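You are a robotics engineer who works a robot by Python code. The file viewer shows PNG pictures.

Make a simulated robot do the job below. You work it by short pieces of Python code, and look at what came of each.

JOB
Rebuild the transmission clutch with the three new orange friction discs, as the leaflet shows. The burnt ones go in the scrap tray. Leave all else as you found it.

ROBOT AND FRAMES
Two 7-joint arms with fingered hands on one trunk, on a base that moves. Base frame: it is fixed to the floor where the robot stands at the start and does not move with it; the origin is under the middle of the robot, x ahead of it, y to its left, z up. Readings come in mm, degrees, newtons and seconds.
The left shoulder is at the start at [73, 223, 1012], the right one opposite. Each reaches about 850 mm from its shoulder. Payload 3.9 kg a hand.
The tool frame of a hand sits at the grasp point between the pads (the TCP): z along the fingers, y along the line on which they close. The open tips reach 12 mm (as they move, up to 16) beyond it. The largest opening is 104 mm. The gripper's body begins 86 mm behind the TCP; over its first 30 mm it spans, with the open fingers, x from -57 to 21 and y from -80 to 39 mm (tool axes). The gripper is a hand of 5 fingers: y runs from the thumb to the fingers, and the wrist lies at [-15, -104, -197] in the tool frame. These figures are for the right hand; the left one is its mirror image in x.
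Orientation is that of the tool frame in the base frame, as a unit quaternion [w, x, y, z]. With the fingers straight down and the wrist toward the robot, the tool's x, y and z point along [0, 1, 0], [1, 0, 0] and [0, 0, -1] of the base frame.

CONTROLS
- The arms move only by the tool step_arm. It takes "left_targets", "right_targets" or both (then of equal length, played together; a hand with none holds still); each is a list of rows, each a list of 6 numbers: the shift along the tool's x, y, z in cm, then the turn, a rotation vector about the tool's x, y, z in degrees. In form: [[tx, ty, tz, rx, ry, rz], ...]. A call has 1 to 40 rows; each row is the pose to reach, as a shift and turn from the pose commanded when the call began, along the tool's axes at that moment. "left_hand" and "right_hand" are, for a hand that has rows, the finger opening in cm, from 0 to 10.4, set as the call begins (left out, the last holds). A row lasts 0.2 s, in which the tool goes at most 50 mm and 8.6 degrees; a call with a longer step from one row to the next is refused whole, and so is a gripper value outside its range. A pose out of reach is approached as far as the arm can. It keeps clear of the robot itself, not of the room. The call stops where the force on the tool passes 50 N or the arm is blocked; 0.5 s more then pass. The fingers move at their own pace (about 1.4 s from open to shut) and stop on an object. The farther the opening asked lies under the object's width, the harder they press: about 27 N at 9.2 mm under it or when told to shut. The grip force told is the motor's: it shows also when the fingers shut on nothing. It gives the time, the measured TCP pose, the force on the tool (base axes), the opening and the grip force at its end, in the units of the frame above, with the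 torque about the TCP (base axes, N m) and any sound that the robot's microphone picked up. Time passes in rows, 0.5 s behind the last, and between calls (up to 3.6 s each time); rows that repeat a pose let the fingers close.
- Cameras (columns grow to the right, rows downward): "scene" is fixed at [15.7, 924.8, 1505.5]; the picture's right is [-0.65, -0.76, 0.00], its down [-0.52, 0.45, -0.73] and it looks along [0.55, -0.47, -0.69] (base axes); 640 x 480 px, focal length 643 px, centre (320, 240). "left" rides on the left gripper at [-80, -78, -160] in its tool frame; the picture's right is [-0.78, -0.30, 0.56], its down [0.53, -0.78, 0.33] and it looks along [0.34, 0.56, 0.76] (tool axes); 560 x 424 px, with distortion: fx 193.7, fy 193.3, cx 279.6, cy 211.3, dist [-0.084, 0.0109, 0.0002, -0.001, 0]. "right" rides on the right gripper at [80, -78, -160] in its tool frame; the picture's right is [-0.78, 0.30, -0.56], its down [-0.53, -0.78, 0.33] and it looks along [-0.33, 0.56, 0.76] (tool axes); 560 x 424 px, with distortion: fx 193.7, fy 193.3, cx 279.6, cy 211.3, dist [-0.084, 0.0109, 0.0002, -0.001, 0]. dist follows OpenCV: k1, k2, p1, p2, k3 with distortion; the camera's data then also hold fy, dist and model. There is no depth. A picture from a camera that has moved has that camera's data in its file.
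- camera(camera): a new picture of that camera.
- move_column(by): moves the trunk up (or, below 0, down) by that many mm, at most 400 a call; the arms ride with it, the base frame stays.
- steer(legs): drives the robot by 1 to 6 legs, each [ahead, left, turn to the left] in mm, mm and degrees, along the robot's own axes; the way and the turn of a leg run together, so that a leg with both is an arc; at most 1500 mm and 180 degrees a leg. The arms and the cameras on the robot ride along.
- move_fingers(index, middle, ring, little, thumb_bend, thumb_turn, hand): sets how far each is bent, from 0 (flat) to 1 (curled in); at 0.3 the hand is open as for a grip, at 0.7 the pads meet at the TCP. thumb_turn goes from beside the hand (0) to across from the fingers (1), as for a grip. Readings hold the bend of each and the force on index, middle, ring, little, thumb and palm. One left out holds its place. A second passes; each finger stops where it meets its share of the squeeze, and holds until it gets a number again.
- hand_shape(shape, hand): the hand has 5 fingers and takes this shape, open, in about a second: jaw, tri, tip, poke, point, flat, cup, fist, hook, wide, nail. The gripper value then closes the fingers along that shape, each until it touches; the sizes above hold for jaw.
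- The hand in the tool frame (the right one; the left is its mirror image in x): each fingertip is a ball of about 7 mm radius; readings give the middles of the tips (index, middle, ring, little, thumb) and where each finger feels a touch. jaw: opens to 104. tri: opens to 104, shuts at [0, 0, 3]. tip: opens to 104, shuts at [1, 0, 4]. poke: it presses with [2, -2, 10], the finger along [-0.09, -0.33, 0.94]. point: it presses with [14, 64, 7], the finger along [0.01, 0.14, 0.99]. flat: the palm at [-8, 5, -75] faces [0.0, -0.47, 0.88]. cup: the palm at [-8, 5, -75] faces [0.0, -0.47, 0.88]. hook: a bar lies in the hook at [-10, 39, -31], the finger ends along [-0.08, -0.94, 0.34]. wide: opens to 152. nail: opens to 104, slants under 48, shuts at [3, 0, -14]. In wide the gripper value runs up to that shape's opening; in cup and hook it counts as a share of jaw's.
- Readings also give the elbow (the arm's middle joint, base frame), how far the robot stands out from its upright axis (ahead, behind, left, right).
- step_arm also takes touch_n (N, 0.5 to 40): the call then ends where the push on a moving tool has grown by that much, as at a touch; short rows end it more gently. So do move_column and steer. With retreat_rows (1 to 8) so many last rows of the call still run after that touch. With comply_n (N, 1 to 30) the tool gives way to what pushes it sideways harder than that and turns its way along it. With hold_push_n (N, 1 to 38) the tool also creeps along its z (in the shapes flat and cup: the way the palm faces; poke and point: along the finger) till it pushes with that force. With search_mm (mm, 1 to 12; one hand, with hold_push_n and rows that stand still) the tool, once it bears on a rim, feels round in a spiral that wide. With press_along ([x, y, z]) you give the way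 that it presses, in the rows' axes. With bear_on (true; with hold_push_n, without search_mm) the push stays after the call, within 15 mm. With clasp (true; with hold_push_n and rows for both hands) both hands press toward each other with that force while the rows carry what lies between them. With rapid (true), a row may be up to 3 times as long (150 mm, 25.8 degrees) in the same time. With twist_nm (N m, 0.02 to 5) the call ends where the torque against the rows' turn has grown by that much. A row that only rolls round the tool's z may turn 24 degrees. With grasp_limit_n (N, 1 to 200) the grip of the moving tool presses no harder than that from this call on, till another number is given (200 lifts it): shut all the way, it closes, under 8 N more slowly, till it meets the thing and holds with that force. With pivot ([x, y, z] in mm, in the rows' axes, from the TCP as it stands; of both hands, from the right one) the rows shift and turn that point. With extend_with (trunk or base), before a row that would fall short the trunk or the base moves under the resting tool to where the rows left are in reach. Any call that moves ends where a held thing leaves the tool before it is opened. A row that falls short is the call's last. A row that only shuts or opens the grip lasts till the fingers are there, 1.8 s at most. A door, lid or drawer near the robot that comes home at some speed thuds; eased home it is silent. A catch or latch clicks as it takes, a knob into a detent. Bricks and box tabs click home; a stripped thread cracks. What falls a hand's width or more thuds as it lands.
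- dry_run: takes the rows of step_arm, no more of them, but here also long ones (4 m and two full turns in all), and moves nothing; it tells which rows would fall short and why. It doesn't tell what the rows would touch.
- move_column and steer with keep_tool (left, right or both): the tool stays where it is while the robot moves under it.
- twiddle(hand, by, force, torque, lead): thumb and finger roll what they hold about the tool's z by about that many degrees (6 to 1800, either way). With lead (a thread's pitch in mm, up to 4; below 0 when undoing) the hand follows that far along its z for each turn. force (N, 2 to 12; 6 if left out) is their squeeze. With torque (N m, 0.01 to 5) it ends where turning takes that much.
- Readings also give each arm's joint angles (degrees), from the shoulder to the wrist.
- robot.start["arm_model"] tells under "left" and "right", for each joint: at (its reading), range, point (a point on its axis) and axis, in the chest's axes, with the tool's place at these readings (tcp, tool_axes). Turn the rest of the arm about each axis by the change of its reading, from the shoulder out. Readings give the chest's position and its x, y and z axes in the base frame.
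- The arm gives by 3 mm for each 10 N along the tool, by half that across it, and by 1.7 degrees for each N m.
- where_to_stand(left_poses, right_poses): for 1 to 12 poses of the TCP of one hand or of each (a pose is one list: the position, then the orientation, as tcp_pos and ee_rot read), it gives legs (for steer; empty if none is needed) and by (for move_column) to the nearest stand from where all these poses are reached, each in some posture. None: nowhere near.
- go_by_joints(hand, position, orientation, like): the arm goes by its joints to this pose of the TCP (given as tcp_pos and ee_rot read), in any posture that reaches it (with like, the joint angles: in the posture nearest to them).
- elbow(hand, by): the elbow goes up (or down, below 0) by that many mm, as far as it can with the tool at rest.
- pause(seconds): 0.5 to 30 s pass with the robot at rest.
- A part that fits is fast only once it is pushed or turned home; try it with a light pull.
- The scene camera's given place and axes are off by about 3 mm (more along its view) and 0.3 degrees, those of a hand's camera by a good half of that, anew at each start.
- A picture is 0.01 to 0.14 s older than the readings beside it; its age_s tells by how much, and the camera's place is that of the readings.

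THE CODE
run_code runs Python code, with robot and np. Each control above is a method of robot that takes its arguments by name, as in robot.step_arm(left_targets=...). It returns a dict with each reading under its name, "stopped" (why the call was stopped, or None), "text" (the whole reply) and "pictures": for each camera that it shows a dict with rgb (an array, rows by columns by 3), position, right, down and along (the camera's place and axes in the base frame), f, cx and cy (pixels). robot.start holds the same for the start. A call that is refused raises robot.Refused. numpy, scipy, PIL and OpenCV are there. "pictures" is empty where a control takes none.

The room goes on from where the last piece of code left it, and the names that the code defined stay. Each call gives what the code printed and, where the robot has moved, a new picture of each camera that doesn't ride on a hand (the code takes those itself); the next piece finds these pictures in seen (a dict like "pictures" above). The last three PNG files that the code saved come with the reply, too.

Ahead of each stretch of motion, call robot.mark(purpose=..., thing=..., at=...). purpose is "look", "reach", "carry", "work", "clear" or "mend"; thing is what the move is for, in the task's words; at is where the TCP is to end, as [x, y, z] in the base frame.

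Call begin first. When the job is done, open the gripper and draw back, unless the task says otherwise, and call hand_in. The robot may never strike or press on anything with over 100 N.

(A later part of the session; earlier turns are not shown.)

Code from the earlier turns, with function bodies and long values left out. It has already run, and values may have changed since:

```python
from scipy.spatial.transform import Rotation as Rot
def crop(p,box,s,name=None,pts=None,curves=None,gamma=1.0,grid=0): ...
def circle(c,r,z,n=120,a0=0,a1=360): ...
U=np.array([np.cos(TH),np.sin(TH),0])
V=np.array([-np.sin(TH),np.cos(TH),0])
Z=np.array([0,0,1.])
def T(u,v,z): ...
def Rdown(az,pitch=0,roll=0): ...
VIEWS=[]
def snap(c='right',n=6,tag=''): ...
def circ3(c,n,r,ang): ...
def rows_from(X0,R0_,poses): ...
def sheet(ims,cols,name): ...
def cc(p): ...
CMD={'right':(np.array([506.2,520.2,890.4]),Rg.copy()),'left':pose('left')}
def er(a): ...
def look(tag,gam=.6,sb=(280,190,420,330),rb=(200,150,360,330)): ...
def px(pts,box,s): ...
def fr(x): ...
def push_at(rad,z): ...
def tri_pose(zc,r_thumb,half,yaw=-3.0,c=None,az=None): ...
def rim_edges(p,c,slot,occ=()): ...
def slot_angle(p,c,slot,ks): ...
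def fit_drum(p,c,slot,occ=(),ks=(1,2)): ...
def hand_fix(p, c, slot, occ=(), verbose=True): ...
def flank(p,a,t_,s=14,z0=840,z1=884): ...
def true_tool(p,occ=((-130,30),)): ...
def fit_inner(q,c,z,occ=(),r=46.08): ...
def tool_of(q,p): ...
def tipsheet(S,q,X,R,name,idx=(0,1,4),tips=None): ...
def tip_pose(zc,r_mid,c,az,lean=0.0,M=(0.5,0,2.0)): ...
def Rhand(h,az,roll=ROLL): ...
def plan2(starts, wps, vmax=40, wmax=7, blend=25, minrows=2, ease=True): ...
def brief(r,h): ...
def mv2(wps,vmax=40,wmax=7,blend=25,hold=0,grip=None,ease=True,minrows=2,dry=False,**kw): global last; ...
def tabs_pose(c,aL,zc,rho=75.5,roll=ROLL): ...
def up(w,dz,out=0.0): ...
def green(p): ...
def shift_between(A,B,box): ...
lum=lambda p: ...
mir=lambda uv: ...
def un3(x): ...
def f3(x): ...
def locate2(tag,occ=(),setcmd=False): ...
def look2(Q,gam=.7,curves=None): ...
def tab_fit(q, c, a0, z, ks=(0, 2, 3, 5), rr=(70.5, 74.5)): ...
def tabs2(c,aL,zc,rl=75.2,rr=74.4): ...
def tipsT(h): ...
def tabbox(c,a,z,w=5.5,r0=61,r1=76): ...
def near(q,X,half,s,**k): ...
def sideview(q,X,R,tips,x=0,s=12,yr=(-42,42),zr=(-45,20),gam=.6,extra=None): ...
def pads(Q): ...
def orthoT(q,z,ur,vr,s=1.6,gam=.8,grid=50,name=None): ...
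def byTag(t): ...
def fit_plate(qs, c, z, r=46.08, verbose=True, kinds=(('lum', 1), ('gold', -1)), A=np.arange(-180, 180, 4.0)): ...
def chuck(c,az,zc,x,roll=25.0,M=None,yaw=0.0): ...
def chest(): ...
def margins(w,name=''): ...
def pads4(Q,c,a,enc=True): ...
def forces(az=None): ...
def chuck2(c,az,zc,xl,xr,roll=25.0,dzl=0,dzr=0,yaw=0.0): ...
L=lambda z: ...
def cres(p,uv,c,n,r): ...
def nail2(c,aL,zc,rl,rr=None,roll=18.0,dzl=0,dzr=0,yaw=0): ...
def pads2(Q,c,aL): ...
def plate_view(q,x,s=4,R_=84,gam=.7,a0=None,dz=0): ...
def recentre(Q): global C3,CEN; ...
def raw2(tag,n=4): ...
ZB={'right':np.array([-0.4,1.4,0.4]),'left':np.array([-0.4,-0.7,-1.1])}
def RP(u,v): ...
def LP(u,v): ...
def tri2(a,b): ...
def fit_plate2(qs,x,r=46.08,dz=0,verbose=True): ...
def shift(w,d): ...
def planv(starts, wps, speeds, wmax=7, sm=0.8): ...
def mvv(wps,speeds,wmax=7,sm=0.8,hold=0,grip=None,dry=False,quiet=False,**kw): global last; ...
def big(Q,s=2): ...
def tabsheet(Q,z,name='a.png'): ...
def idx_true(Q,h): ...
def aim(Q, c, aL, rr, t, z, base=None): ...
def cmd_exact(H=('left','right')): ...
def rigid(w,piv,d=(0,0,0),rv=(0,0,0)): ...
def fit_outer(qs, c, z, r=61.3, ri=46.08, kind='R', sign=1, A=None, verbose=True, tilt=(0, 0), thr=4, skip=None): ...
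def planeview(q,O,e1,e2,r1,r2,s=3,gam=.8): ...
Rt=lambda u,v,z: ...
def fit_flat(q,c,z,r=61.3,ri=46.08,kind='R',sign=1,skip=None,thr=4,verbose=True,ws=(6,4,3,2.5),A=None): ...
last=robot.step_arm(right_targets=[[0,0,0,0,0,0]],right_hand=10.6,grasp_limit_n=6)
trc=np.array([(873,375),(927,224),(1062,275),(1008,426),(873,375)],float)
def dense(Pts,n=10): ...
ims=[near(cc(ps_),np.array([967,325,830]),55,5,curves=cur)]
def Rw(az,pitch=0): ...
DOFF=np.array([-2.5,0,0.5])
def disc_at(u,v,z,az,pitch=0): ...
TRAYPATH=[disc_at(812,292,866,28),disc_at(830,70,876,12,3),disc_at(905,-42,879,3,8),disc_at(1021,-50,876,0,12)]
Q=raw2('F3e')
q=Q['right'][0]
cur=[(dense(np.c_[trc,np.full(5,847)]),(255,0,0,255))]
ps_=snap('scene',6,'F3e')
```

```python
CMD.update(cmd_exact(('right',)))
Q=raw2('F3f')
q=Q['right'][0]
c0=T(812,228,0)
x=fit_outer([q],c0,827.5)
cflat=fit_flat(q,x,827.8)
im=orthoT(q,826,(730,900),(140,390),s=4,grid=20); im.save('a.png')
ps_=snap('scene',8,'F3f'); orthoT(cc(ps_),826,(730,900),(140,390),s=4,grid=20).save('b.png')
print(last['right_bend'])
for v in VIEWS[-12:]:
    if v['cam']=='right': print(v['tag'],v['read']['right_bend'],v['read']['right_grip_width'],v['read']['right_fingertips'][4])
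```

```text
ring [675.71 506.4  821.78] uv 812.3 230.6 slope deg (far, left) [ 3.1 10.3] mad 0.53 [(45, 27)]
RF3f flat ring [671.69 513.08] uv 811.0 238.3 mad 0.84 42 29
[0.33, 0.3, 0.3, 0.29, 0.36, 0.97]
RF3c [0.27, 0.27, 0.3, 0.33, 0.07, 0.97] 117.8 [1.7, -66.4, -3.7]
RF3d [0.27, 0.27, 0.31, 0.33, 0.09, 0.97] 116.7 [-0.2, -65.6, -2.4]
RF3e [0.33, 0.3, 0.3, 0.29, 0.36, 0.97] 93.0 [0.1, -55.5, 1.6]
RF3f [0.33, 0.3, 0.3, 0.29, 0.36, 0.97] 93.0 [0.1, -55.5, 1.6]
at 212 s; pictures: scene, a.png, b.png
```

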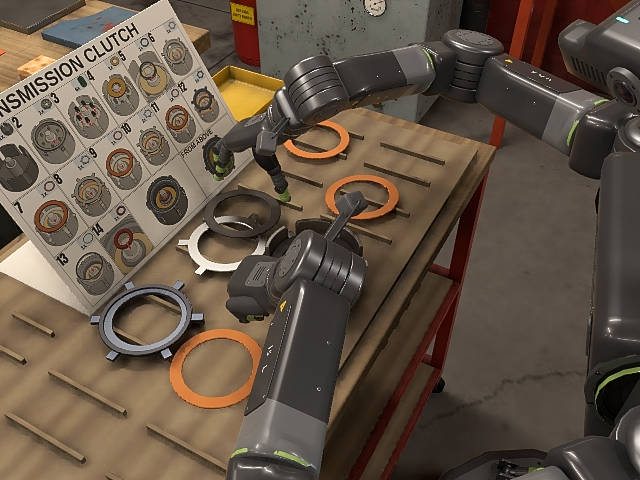

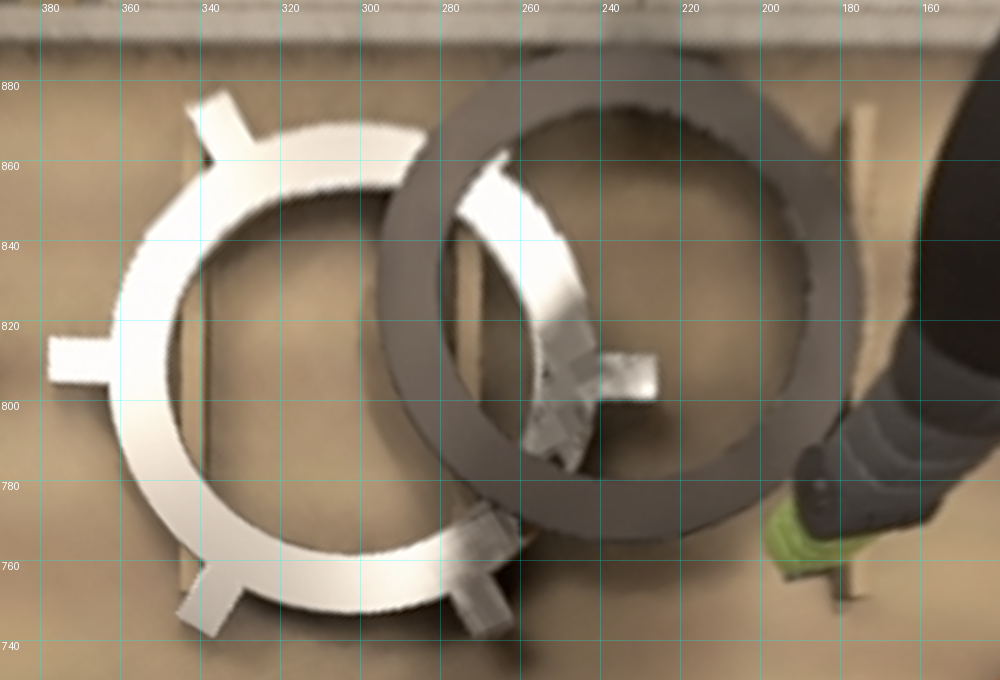

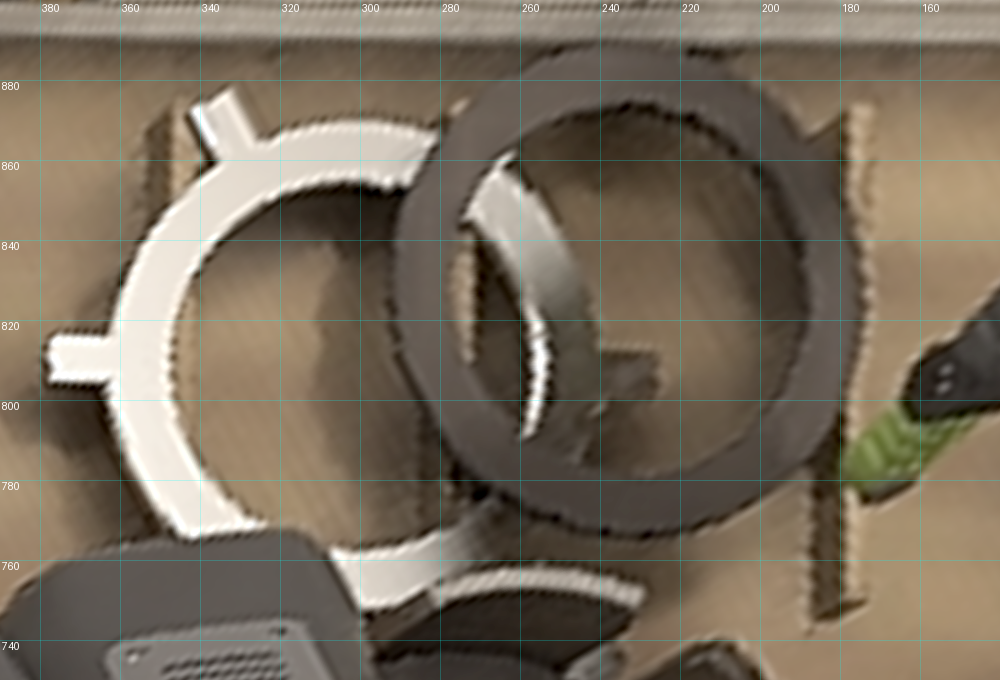

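```python
qs_=cc(ps_)
x=fit_outer([q,qs_],T(826,235,0),827,tilt=tuple(-np.radians(4)*V[:2]))
n=np.r_[x[3:5],1]; n/=np.linalg.norm(n)
cur=[(circ3(x[:3],n,61.3,np.arange(0,361,3.)),(0,255,0,255)),(circ3(x[:3],n,46.08,np.arange(0,361,3.)),(0,255,0,255))]
sheet([near(q,x[:3],62,5,curves=cur,gamma=.7),near(qs_,x[:3],62,5,curves=cur,gamma=.7)],2,'a.png')
near(Q['left'][0],x[:3],50,9,curves=cur,gamma=.7).save('b.png')
```

```text
ring [686.6  514.89 828.69] uv 825.5 234.6 slope deg (far, left) [0.1 2.6] mad 0.41 [(47, 27), (47, 32)]
at 212 s; pictures: a.png, b.png
```

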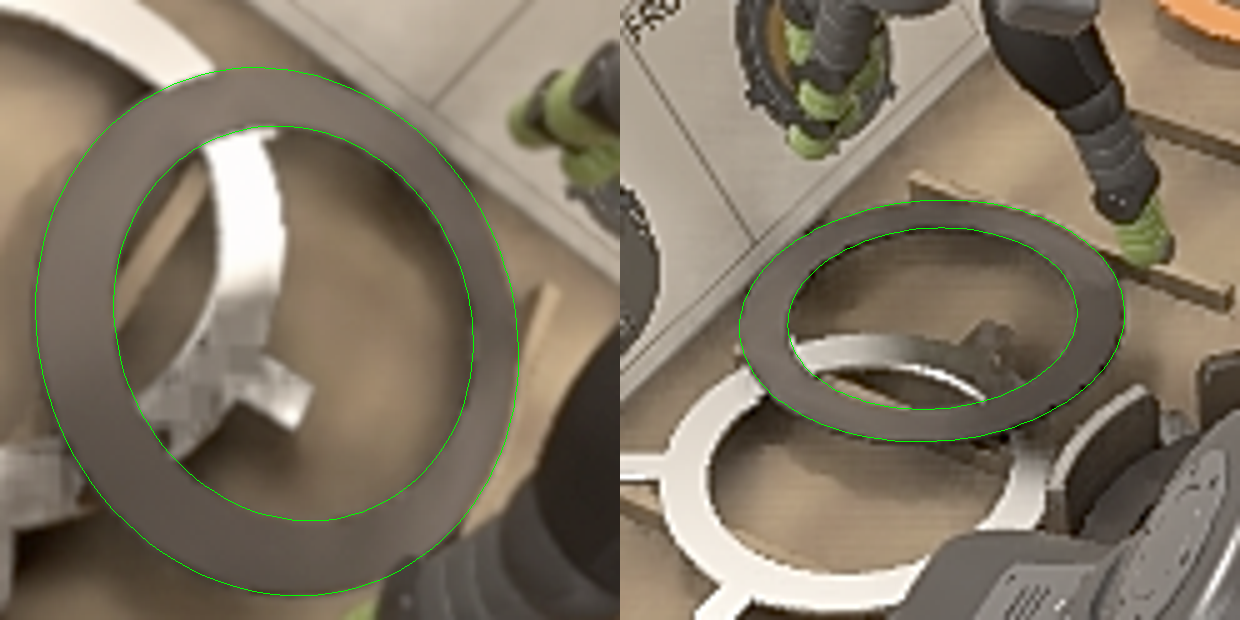

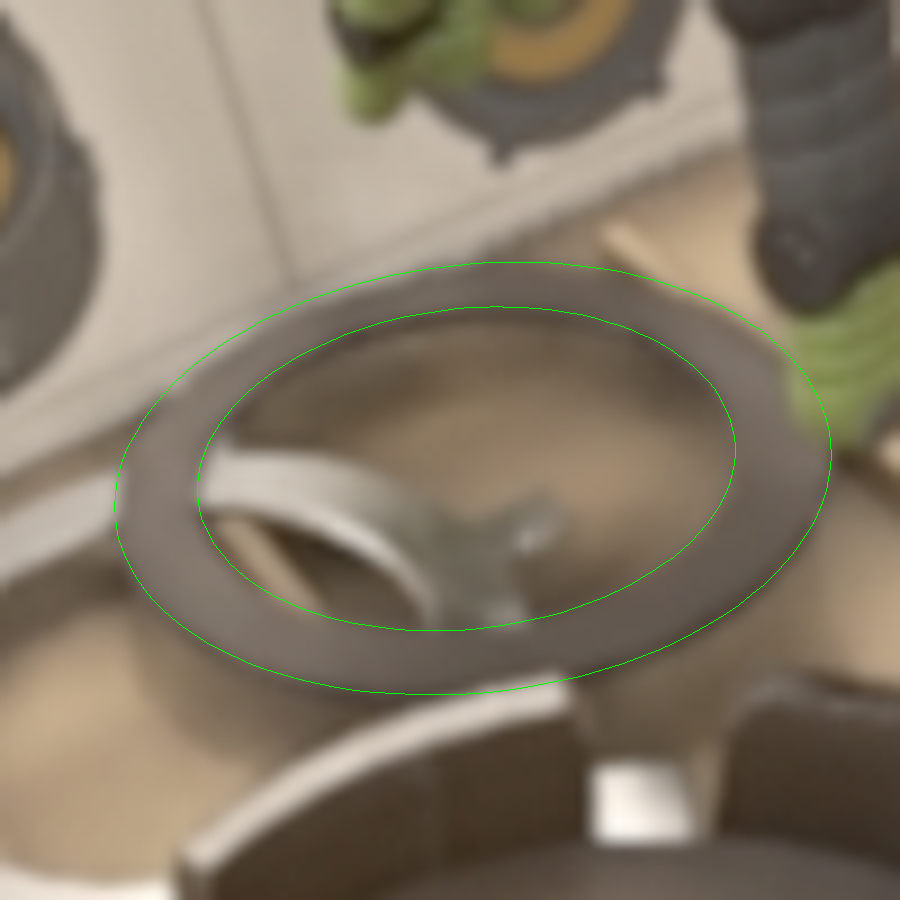

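```python
Rg3=Rdown(21)@Rot.from_euler('x',-0.6,degrees=True).as_matrix()
cF=T(824.6,234.4,0)[:2]
H1=(np.r_[cF,848]+2.0*Rg3[:,0],Rg3); H2=(np.r_[cF,823.7]+2.0*Rg3[:,0],Rg3)
robot.mark(purpose='mend',thing='burnt friction disc',at=H2[0].round(0).tolist())
r=mvv([{'right':H1},{'right':H2}],[10,8],sm=0.7,grip=12.6,grasp_limit_n=2.5)
print(last['right_fingertips'])
Q=raw2('F3g'); X,R=Q['right'][1],Q['right'][2]
cq=fit_flat(Q['right'][0],cF,827.7)
def tipsrel(Q,c,Rf,h='right'):
    X,R=Q[h][1],Q[h][2]
    print('cam tcp',X.round(1),'tips',[np.round([(p-np.r_[c[:2],0])@Rf[:,0],(p-np.r_[c[:2],0])@Rf[:,1],p[2]],1).tolist() for p in X+np.array(last[h+'_fingertips'])@R.T])
tipsrel(Q,cq,Rg3)
crop(Q['right'][0],(180,130,380,380),4,'a.png',gamma=.8)
```

```text
rows 8 stopped: None clock 214.2 heard None []
  right tcp [685.6, 516.8, 824.3] F [-3.3, -1.9, 2.2] M [0.13, -0.25, -0.04] w 126.7 gf 0.2 ff [2.1, 1.9, 0.0, 0.0, 0.0, 0.0]
      idx [6.3, 68.4, -4.6] thumb [0.4, -69.8, -5.0] touch [[10.1, 75.1, 1.5], [-10.6, 75.6, 1.5], None, None, None] q [95.0, 36.0, -78.0, 96.0, -130.0, 84.0, -112.0]
      err [0.5 0.6 0.6] [-0.  -0.4 -0.3]
[[6.3, 68.4, -4.6], [-10.7, 68.8, -3.5], [-28.6, 70.0, -6.1], [-43.0, 66.9, -27.0], [0.4, -69.8, -5.0]]
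RF3g flat ring [687.97 513.62] uv 826.3 233.0 mad 0.84 18 35
cam tcp [684.4 516.7 826.1] tips [[10.3, 74.8, 831.8], [-6.7, 75.1, 830.8], [-24.6, 76.3, 833.4], [-39.0, 73.0, 854.3], [4.7, -63.4, 829.9]]
at 214 s; pictures: scene, a.png
```

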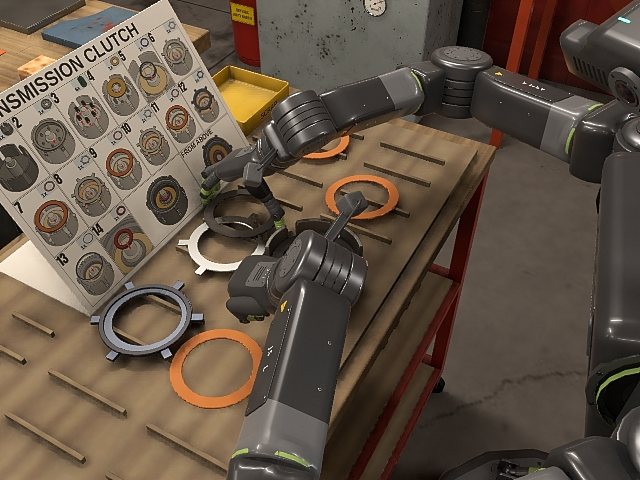

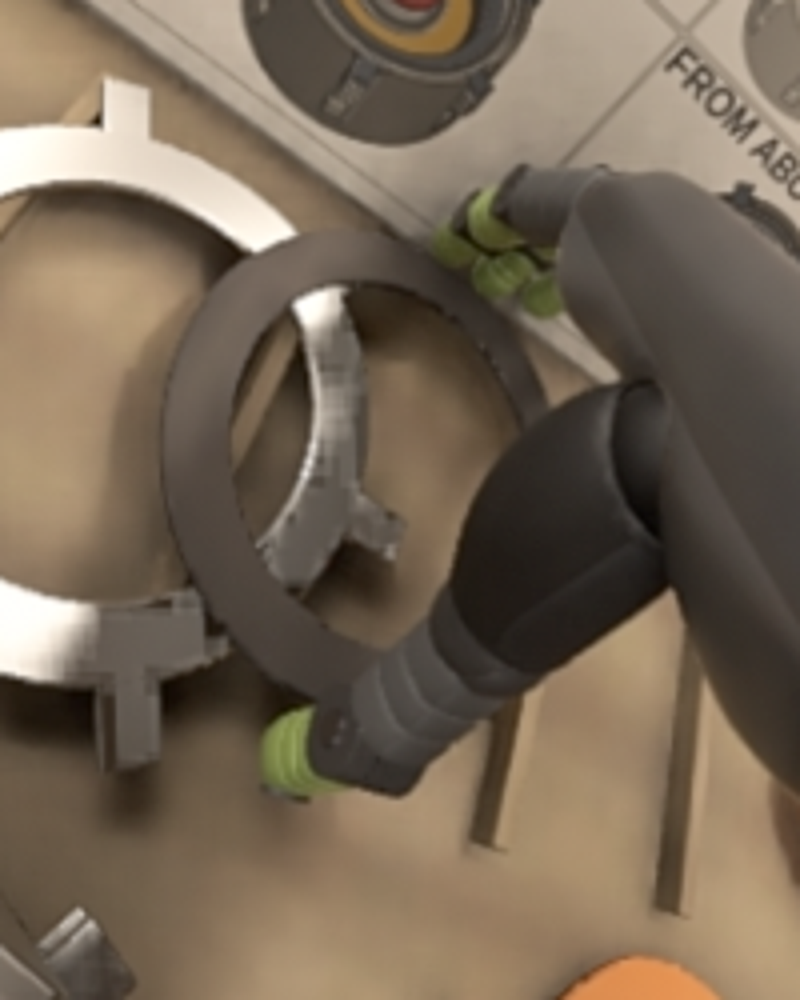

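```python
H3=(H2[0]-0.6*Z-0.5*U,Rg3)
r=mvv([{'right':H3}],[2],sm=0.3,hold=3,grip=10.8,grasp_limit_n=2.5)
print(last['right_fingertips'])
Q=raw2('F3h')
def tipsrel(Q,c,az,h='right'):
    X,R=Q[h][1],Q[h][2]; Rf=Rdown(az)
    print('cam tcp',X.round(1),'tips',[np.round([(p-np.r_[c[:2],0])@Rf[:,0],(p-np.r_[c[:2],0])@Rf[:,1],p[2]],1).tolist() for p in X+np.array(last[h+'_fingertips'])@R.T])
xx=fit_outer([Q['right'][0],cc(snap('scene',6,'F3h'))],cF,827.7)
tipsrel(Q,xx,21)
crop(Q['right'][0],(180,130,380,380),4,'a.png',gamma=.8)
```

```text
rows 4 stopped: None clock 215.5 heard None []
  right tcp [685.1, 516.1, 823.8] F [-0.34, -0.49, 0.95] M [0.01, 0.01, -0.02] w 117.0 gf 2.9 ff [2.7, 0.9, 0.4, 0.0, 4.4, 0.1]
      idx [5.8, 64.7, -1.4] thumb [0.2, -68.0, -2.8] touch [[6.7, 59.9, -3.7], [-9.6, 60.0, -0.2], [-25.5, 54.6, -0.9], None, [1.5, -60.6, -4.7]] q [95.0, 36.0, -78.0, 96.0, -130.0, 84.0, -112.0]
      err [0.5 0.1 0.7] [-0.1  0.1 -0.1]
[[5.8, 64.7, -1.4], [-10.5, 64.2, 1.4], [-26.9, 60.7, -1.5], [-43.0, 56.0, -19.0], [0.2, -68.0, -2.8]]
ring [685.22 514.29 828.72] uv 824.0 234.6 slope deg (far, left) [-0.1  3. ] mad 0.44 [(23, 25), (35, 34)]
cam tcp [684.2 516.4 824.5] tips [[8.1, 64.5, 826.6], [-8.3, 64.0, 823.9], [-24.6, 60.4, 826.7], [-40.7, 55.5, 844.2], [2.7, -68.2, 826.6]]
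at 216 s; pictures: scene, a.png
```

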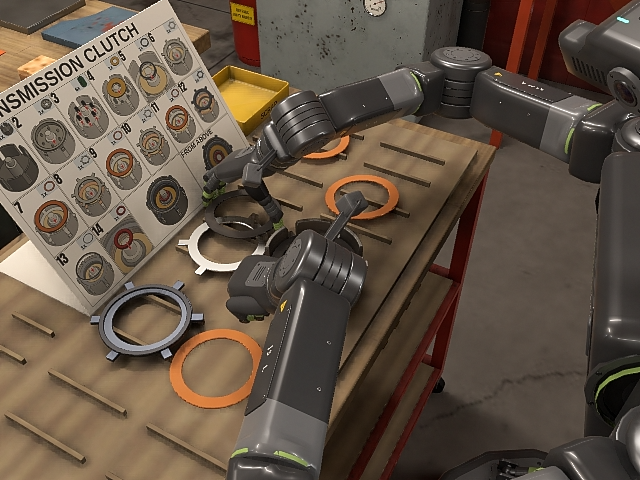

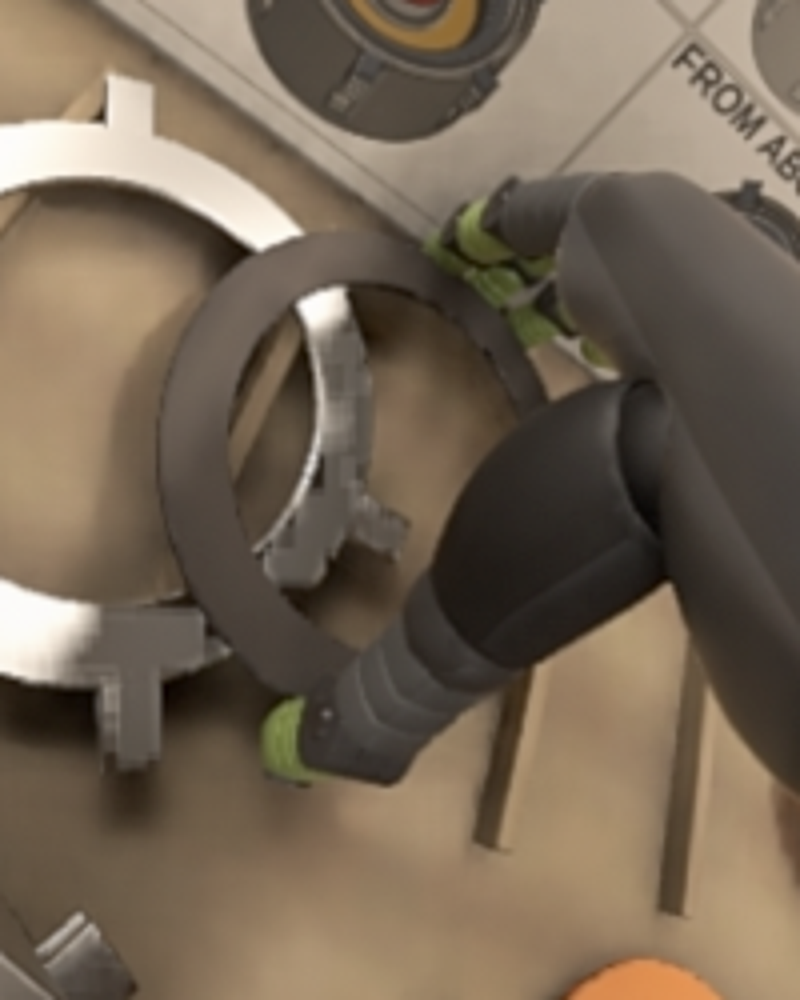

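```python
H4=(H3[0]+8*Z-4*U,Rg3)
robot.mark(purpose='mend',thing='burnt friction disc',at=H4[0].round(0).tolist())
r=mvv([{'right':H4}],[5],sm=0.5)
def discpose(tag,guess,h='right',kind='R',sign=1):
    p=snap(h,3,tag); q=dict(cc(p)); q['position']=q['position']+ZB[h]; X,R=tool_of(q,p)
    return q,X,R
p1=snap('right',3,'c1')
last=robot.pause(seconds=1.0); brief(last,'right'); print(last['clock'])
p2=snap('right',3,'c2')
sheet([crop(p,(200,170,340,330),5,gamma=.8) for p in (Q['right'][3],p1,p2)],3,'a.png')
```

```text
rows 3 stopped: None clock 216.4 heard None []
  right tcp [681.9, 514.8, 831.1] F [0.1, 0.0, 0.3] M [-0.03, 0.0, 0.05] w 117.3 gf 1.9 ff [2.6, 1.1, 0.5, 0.0, 4.0, 0.1]
      idx [6.0, 65.8, -1.0] thumb [0.5, -67.0, -3.8] touch [[6.0, 60.0, -2.4], [-9.7, 59.4, -1.5], [-25.9, 55.0, -1.5], None, [1.0, -61.3, -3.6]] q [96.0, 36.0, -78.0, 97.0, -130.0, 85.0, -112.0]
      err [1.  0.2 0. ] [-0.   0.  -0.2]
  right tcp [681.8, 515.0, 830.9] F [-0.06, 0.05, -0.58] M [0.0, -0.01, 0.0] w 117.3 gf 2.3 ff [2.6, 1.0, 0.4, 0.0, 4.0, 0.1]
      idx [6.0, 65.8, -1.0] thumb [0.5, -67.0, -3.8] touch [[6.5, 59.8, -1.9], [-10.2, 59.7, -1.1], [-27.4, 55.6, -2.1], None, [1.0, -61.5, -3.6]] q [96.0, 36.0, -78.0, 97.0, -130.0, 85.0, -112.0]
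217.4
at 217 s; pictures: scene
```

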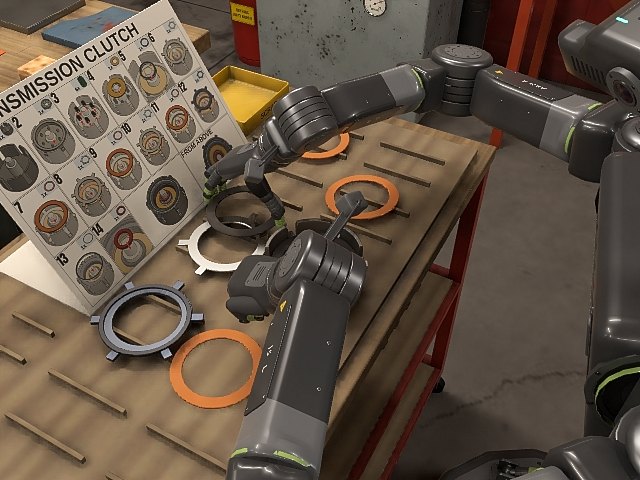

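```python
TRAYPATH=[disc_at(816,222,862,20),disc_at(830,70,876,12,3),disc_at(905,-42,879,3,8),disc_at(1021,-50,876,0,12)]
robot.mark(purpose='carry',thing='burnt friction disc',at=TRAYPATH[-1]['right'][0].round(0).tolist())
r=mvv(TRAYPATH,[18,36,36,30],sm=1.3)
print(last['chest position'])
Q=raw2('F3i',3); q=Q['right'][0]
cur=[(dense(np.c_[trc,np.full(5,847)]),(255,0,0,255))]
crop(q,(120,100,420,400),3.5,'a.png',curves=cur)
ps_=snap('scene',3,'F3i'); near(cc(ps_),np.array([967,325,860]),80,6,curves=cur).save('b.png')
```

```text
rows 17 stopped: None clock 222.0 heard None []
  right tcp [970.8, 321.5, 877.6] F [-0.3, 0.9, -0.6] M [0.01, -0.01, -0.01] w 118.2 gf 2.7 ff [2.0, 1.0, 0.3, 0.0, 3.6, 0.1]
      idx [6.0, 65.8, -1.0] thumb [0.5, -67.0, -3.8] touch [[4.4, 60.4, -0.8], [-10.6, 60.3, -0.9], [-26.4, 55.9, -1.6], None, [0.6, -61.0, -4.6]] q [101.0, 37.0, -75.0, 43.0, -134.0, 60.0, -139.0]
      err [-0.2 -0.2  1.2] [-0.4  0.2 -0.1]
[97.0, 351.4, 1020.8]
at 222 s; pictures: scene, a.png, b.png
```

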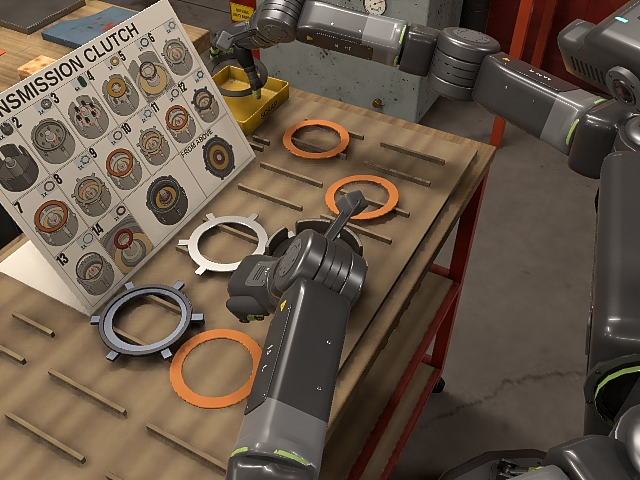

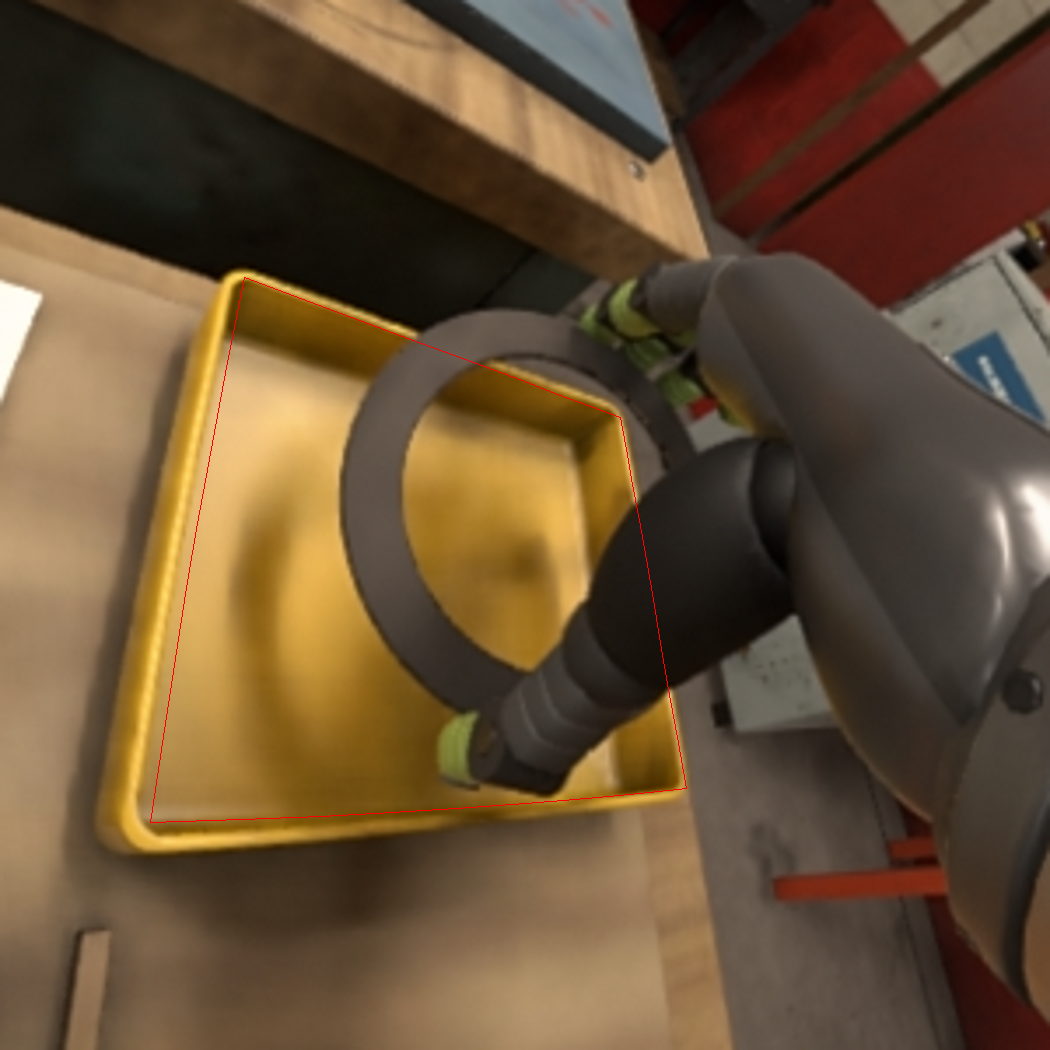

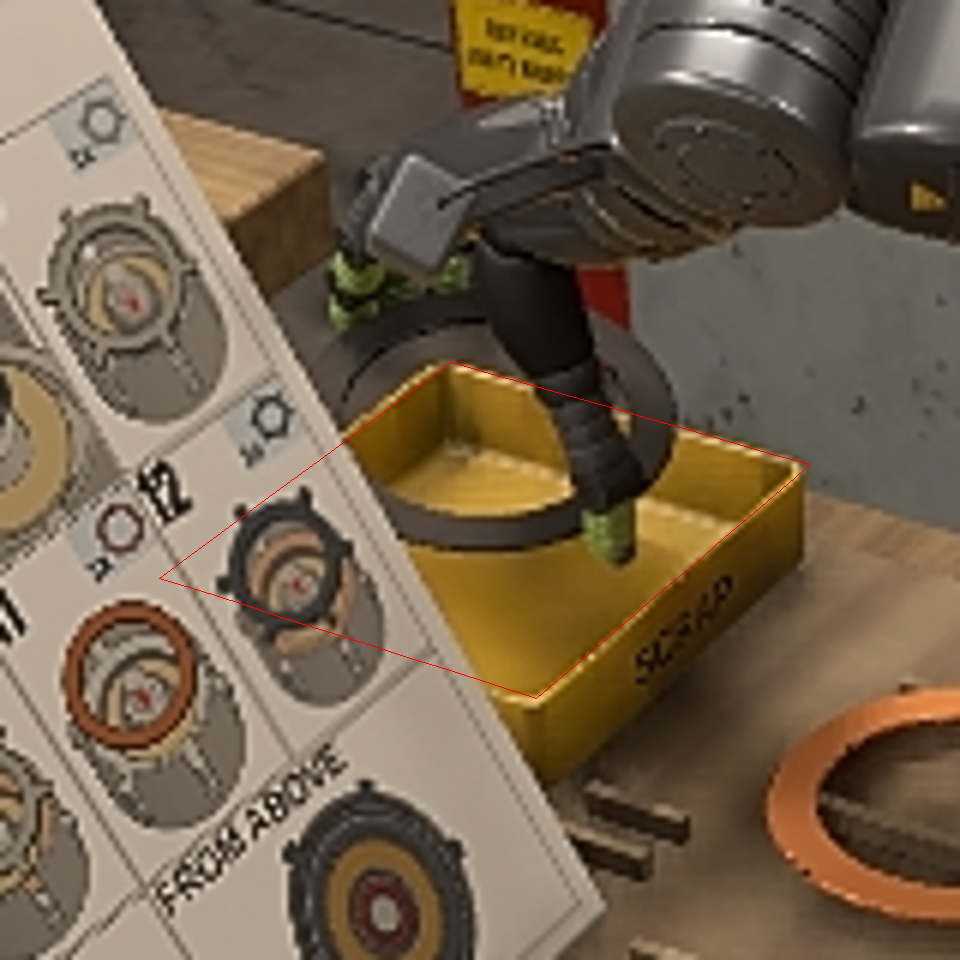

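```python
DROP=disc_at(1022,-48,844.5,0,12)
robot.mark(purpose='carry',thing='burnt friction disc',at=DROP['right'][0].round(0).tolist())
r=mvv([DROP],[11],sm=0.7)
if not r['stopped']:
    robot.mark(purpose='clear',thing='burnt friction disc',at=DROP['right'][0].round(0).tolist())
    last=robot.step_arm(right_targets=[[0,0,0,0,0,0]],right_hand=12.8); brief(last,'right'); print(last['stopped'],last.get('heard'),last['clock'])
Q=raw2('F3j',3); q=Q['right'][0]
crop(q,(120,100,420,400),3.5,'a.png',curves=cur)
```

```text
rows 5 stopped: None clock 223.3 heard None []
  right tcp [970.6, 322.8, 845.1] F [-0.2, 0.0, 0.0] M [0.0, 0.01, -0.01] w 117.8 gf 2.4 ff [2.3, 1.1, 0.3, 0.1, 3.7, 0.0]
      idx [6.0, 65.8, -1.0] thumb [0.5, -67.0, -3.8] touch [[5.6, 60.3, -1.4], [-9.1, 59.2, -1.7], [-24.9, 55.8, -2.9], None, [1.4, -61.1, -4.3]] q [98.0, 37.0, -76.0, 44.0, -135.0, 57.0, -137.0]
      err [-0.6 -1.2  0.2] [-0.4  0.2 -0.1]
  right tcp [970.4, 322.7, 845.5] F [0.15, -0.17, -0.05] M [-0.01, 0.0, 0.02] w 127.4 gf 0.2 ff [0.1, 0.0, 0.1, 0.1, 0.0, 0.1]
      idx [6.1, 70.1, -3.8] thumb [-0.6, -71.1, -4.5] touch None q [98.0, 37.0, -76.0, 43.0, -135.0, 57.0, -137.0]
None None 224.7
at 225 s; pictures: scene, a.png
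```

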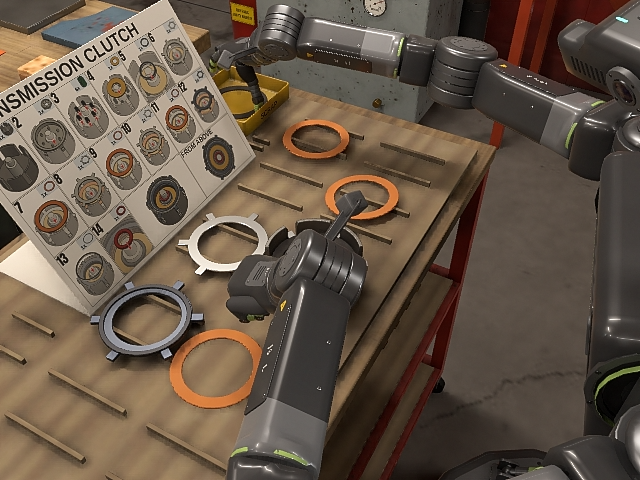

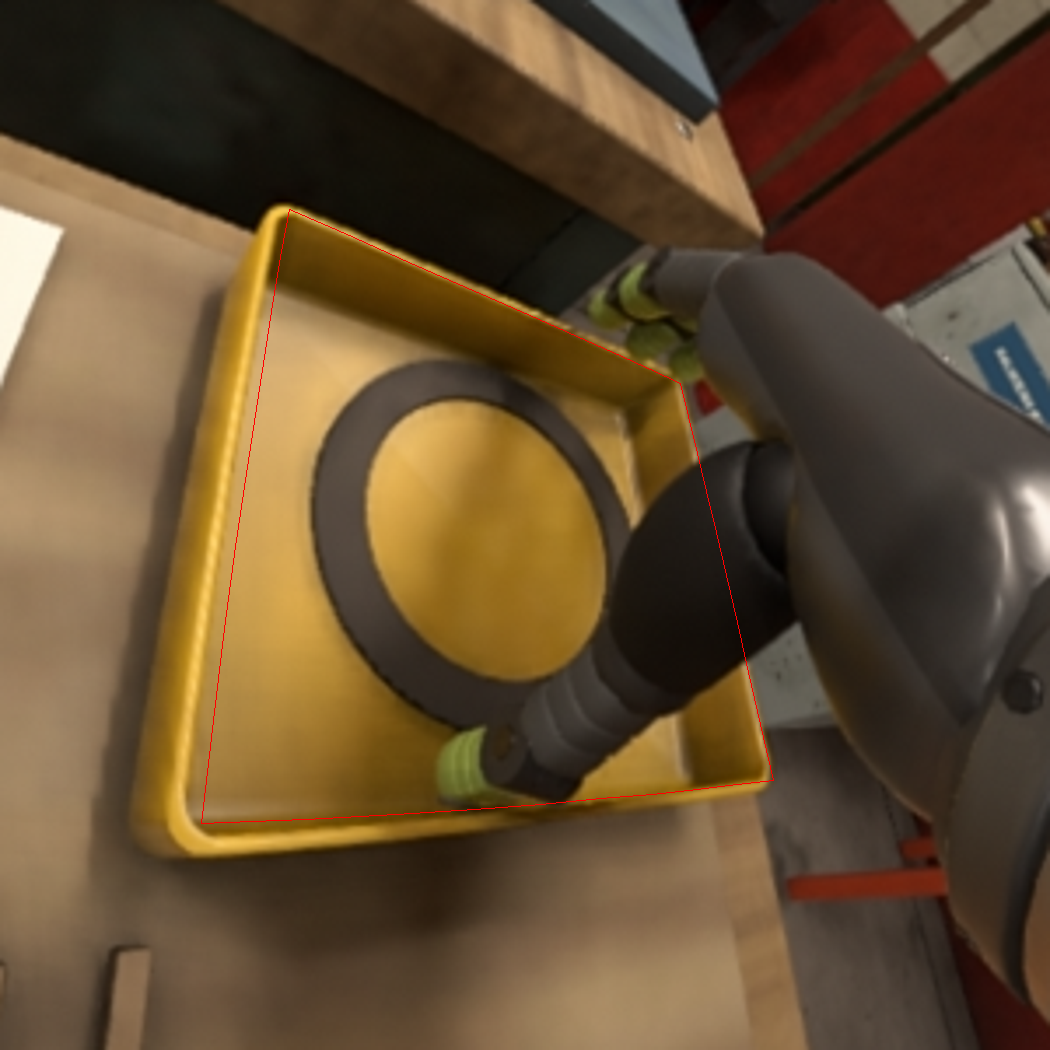

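```python
def Rw(az,pitch=0,roll=0): return Rdown(az)@Rot.from_euler('y',roll,degrees=True).as_matrix()@Rot.from_euler('x',-0.6-pitch,degrees=True).as_matrix()
DOFF=np.array([-2.5,0,0.])
def disc_at(u,v,z,az,pitch=0,roll=0):
    R=Rw(az,pitch,roll); return {'right':(T(u,v,z)-R@DOFF,R)}
PA=[disc_at(1020,-48,882,0,11),disc_at(900,-25,884,12,5),disc_at(826,-6,862,23),disc_at(822,-5,842,24)]
robot.mark(purpose='reach',thing='new orange friction disc',at=PA[-1]['right'][0].round(0).tolist())
r=mvv(PA,[20,40,38,16],sm=1.0,grip=13.2)
Q=raw2('Aa'); q=Q['right'][0]
cA=fit_flat(q,T(822,-5,0),825.6,kind='orange',sign=-1)
xx=fit_outer([q],cA,825.6,kind='orange',sign=-1)
tipsrel(Q,cA,24)
crop(q,(170,130,390,390),4,'a.png',curves=[(circle(cA,61.3,825.6),(0,255,255,255)),(circle(cA,46.08,825.6),(0,255,255,255))])
```

```text
rows 11 stopped: None clock 227.4 heard None []
  right tcp [766.9, 291.6, 842.8] F [-0.1, -0.5, -0.1] M [-0.03, 0.0, 0.02] w 133.1 gf 0.0 ff [0.0, 0.0, 0.0, 0.1, 0.0, 0.0]
      idx [6.3, 72.1, -5.4] thumb [0.5, -73.8, -6.7] touch None q [92.0, 69.0, -72.0, 99.0, -115.0, 68.0, -142.0]
      err [-1.3 -0.6  0.8] [ 0.1 -0.2  0.1]
RAa flat ring [769.38 290.65] uv 822.4 -4.4 mad 0.27 32 50
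ring [770.46 290.72 823.4 ] uv 823.5 -4.7 slope deg (far, left) [0.3 0.3] mad 0.11 [(32, 50)]
cam tcp [768.9 292.5 842.1] tips [[8.0, 72.3, 848.4], [-9.6, 73.1, 848.1], [-26.0, 73.9, 850.8], [-41.5, 68.4, 870.4], [2.5, -73.6, 847.8]]
at 227 s; pictures: scene, a.png
```

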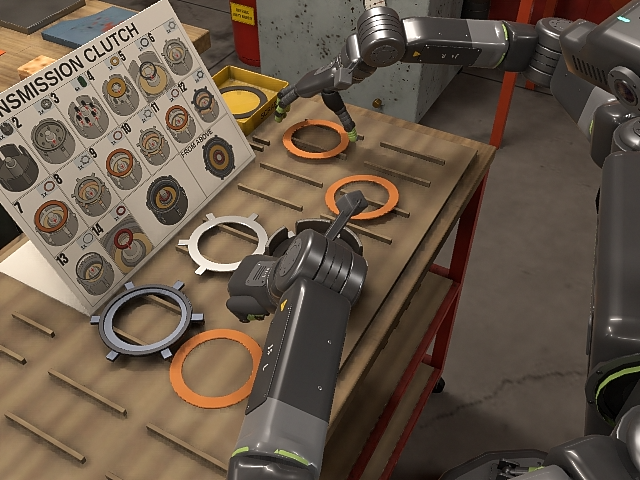

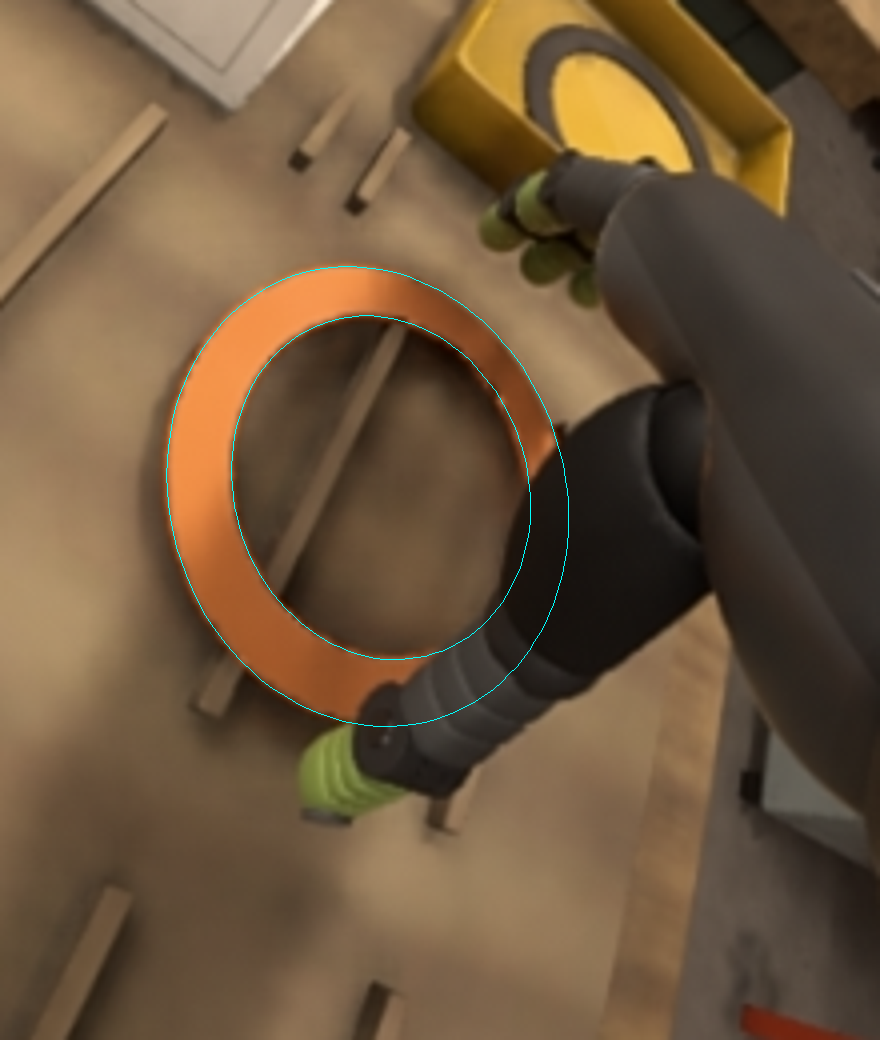

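```python
def grip_disc(c,ztcp,az,thing,Q=None,h='right',lim=2.5,roll=0,pitch=0,purpose='reach'):
    global last
    R=Rw(az,pitch,roll); X=np.r_[c[:2],ztcp]-R@DOFF
    if Q is not None: X[:2]-=0.7*(Q[h][1]-CMD[h][0])[:2]
    robot.mark(purpose=purpose,thing=thing,at=X.round(0).tolist())
    r=mvv([{h:(X,R)}],[9],sm=0.6,quiet=True)
    print('F',r[h+'_contact_force'],r[h+'_finger forces'])
    if r['stopped'] or np.linalg.norm(r[h+'_contact_force'])>3: return r
    last=robot.step_arm(**{h+'_targets':[[0,0,0,0,0,0]],h+'_hand':10.8,'grasp_limit_n':lim}); brief(last,h); print(last[h+'_fingertips'],last['stopped'],last['clock'])
    return last
r=grip_disc(cA+0.4*U[:2],821.8,24,'new orange friction disc',Q)
Q=raw2('Ab'); q=Q['right'][0]
cA2=fit_flat(q,cA,825.6,kind='orange',sign=-1); tipsrel(Q,cA2,24)
print('disc in tool',Q['right'][2].T@(np.r_[cA2,825.6]-Q['right'][1]))
```

```text
rows 4 stopped: None clock 228.5 heard None []
      err [ 0.2 -0.5  0.9] [ 0.1 -0.1 -0.2]
F [0.1, 0.4, 0.2] [0.0, 0.0, 0.0, 0.1, 0.0, 0.1]
  right tcp [768.3, 292.3, 823.1] F [0.08, -0.02, 0.72] M [-0.01, 0.04, -0.01] w 112.9 gf 2.4 ff [3.6, 2.1, 0.8, 0.1, 7.0, 0.1]
      idx [6.5, 65.3, -0.1] thumb [0.2, -65.6, -1.1] touch [[5.6, 59.4, -1.0], [-9.2, 61.5, 0.0], [-25.3, 56.2, -1.3], None, [1.1, -60.9, -2.7]] q [90.0, 69.0, -72.0, 99.0, -117.0, 66.0, -140.0]
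[[6.5, 65.3, -0.1], [-11.6, 65.5, -0.7], [-26.3, 60.6, -1.1], [-42.7, 56.5, -19.1], [0.2, -65.6, -1.1]] None 229.8
RAb flat ring [770.83 292.05] uv 824.3 -3.6 mad 0.18 26 42
cam tcp [768.8 293.6 823.9] tips [[8.6, 64.1, 824.8], [-9.5, 64.3, 825.4], [-24.2, 59.3, 825.7], [-40.6, 55.0, 843.6], [2.6, -66.8, 824.2]]
disc in tool [-2.25  1.2  -1.68]
at 230 s; pictures: scene
```

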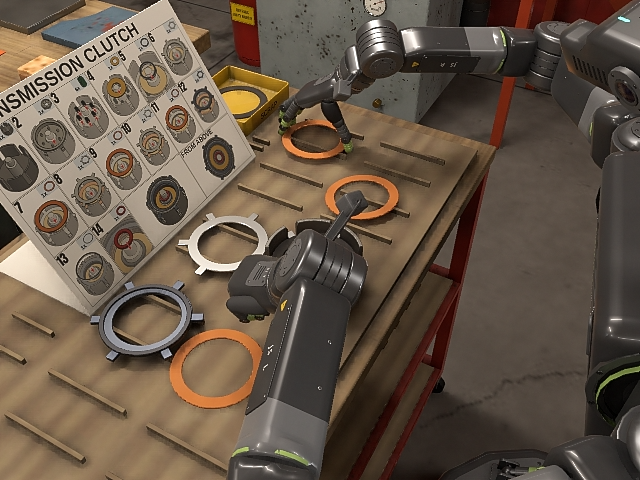

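```python
X0,R0=CMD['right']
robot.mark(purpose='carry',thing='new orange friction disc',at=(X0+8*Z).round(0).tolist())
rows=rows_from(X0,R0,[(X0-2.6*Z,R0)]*3+[(X0+1*Z,R0),(X0+6*Z,R0),(X0+8*Z,R0)])
last=robot.step_arm(right_targets=rows); CMD['right']=(X0+8*Z,R0); brief(last,'right'); print(last['right_fingertips'],last['stopped'],last['clock'])
Q=raw2('Ac',3); q=Q['right'][0]
xx=fit_outer([q],cA2,835,kind='orange',sign=-1)
print('disc in tool',Q['right'][2].T@(xx[:3]-Q['right'][1]))
```

```text
right tcp [768.7, 291.9, 830.6] F [0.2, 0.6, -0.5] M [0.01, 0.0, 0.03] w 110.1 gf 2.9 ff [3.0, 1.8, 0.0, 0.0, 4.5, 0.1]
      idx [7.3, 65.1, -0.4] thumb [0.3, -67.0, -0.9] touch [[5.8, 59.8, 0.2], [-8.3, 60.9, 0.6], None, None, [0.2, -60.2, 0.3]] q [90.0, 69.0, -72.0, 99.0, -116.0, 67.0, -141.0]
[[7.3, 65.1, -0.4], [-11.6, 65.5, -0.7], [-28.5, 61.3, -0.7], [-42.7, 56.5, -19.1], [0.3, -67.0, -0.9]] None 231.4
ring [769.41 291.02 831.65] uv 822.6 -4.0 slope deg (far, left) [ 0.5 -2.8] mad 0.13 [(29, 40)]
disc in tool [-1.96  0.23 -2.03]
at 231 s; pictures: scene
```

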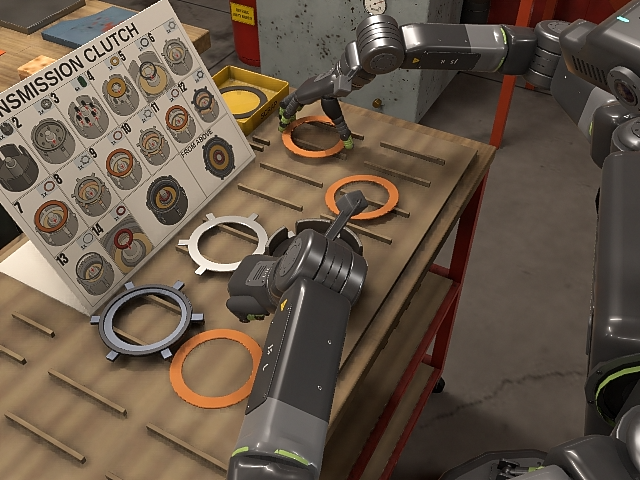

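```python
def inhand(tag,kind='orange',sign=-1,h='right'):
    p=byTag(tag); q=dict(cc(p)); X,R=tool_of(q,p)
    x=fit_outer([q],X+R@[-2.3,0.5,-2],(X+R@[-2.3,0.5,-2])[2],kind=kind,sign=sign,verbose=False,tilt=tuple(-R[:2,2]/-R[2,2]))
    n=np.r_[x[3:5],1]; n/=np.linalg.norm(n); c=R.T@(x[:3]-X); nt=R.T@n
    zt=lambda px,py:c[2]-(nt[0]*(px-c[0])+nt[1]*(py-c[1]))/nt[2]
    print(tag,'centre',c.round(2),'top z at thumb %.1f index %.1f ring %.1f, left edge %.1f'%(zt(0,-61),zt(6,60),zt(-26,55),zt(59,0)))
    return x
for tg in ('RAb','RAc'): inhand(tg)
for tg in ('RF3c','RF3d','RF3h','c1','c2','RF3i'): inhand(tg,'R',1)
a,b=[crop(byTag(t),(200,170,340,330),4,gamma=.9) for t in ('RAb','RAc')]
sheet([a,b],2,'a.png')
```

```text
RAb centre [-2.45  1.47 -0.86] top z at thumb -0.8 index -1.0 ring -0.7, left edge -1.3
RAc centre [-1.97  0.22 -2.04] top z at thumb -2.4 index -1.2 ring -2.8, left edge 1.1
RF3c centre [-0.34 -0.45 -4.37] top z at thumb -7.0 index -2.0 ring -0.9, left edge -6.7
RF3d centre [-1.95 -0.   -1.  ] top z at thumb -1.9 index -0.2 ring 0.1, left edge -1.8
RF3h centre [-2.42  0.43 -3.89] top z at thumb -4.6 index -3.8 ring -2.1, left edge -7.2
c1 centre [-1.99  0.   -5.21] top z at thumb -6.4 index -4.4 ring -3.3, left edge -7.3
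c2 centre [-2.07  0.2  -4.54] top z at thumb -5.4 index -3.9 ring -3.4, left edge -5.7
RF3i centre [-0.96  0.88 -3.89] top z at thumb -5.2 index -2.3 ring -3.7, left edge -1.3
at 231 s; pictures: a.png
```

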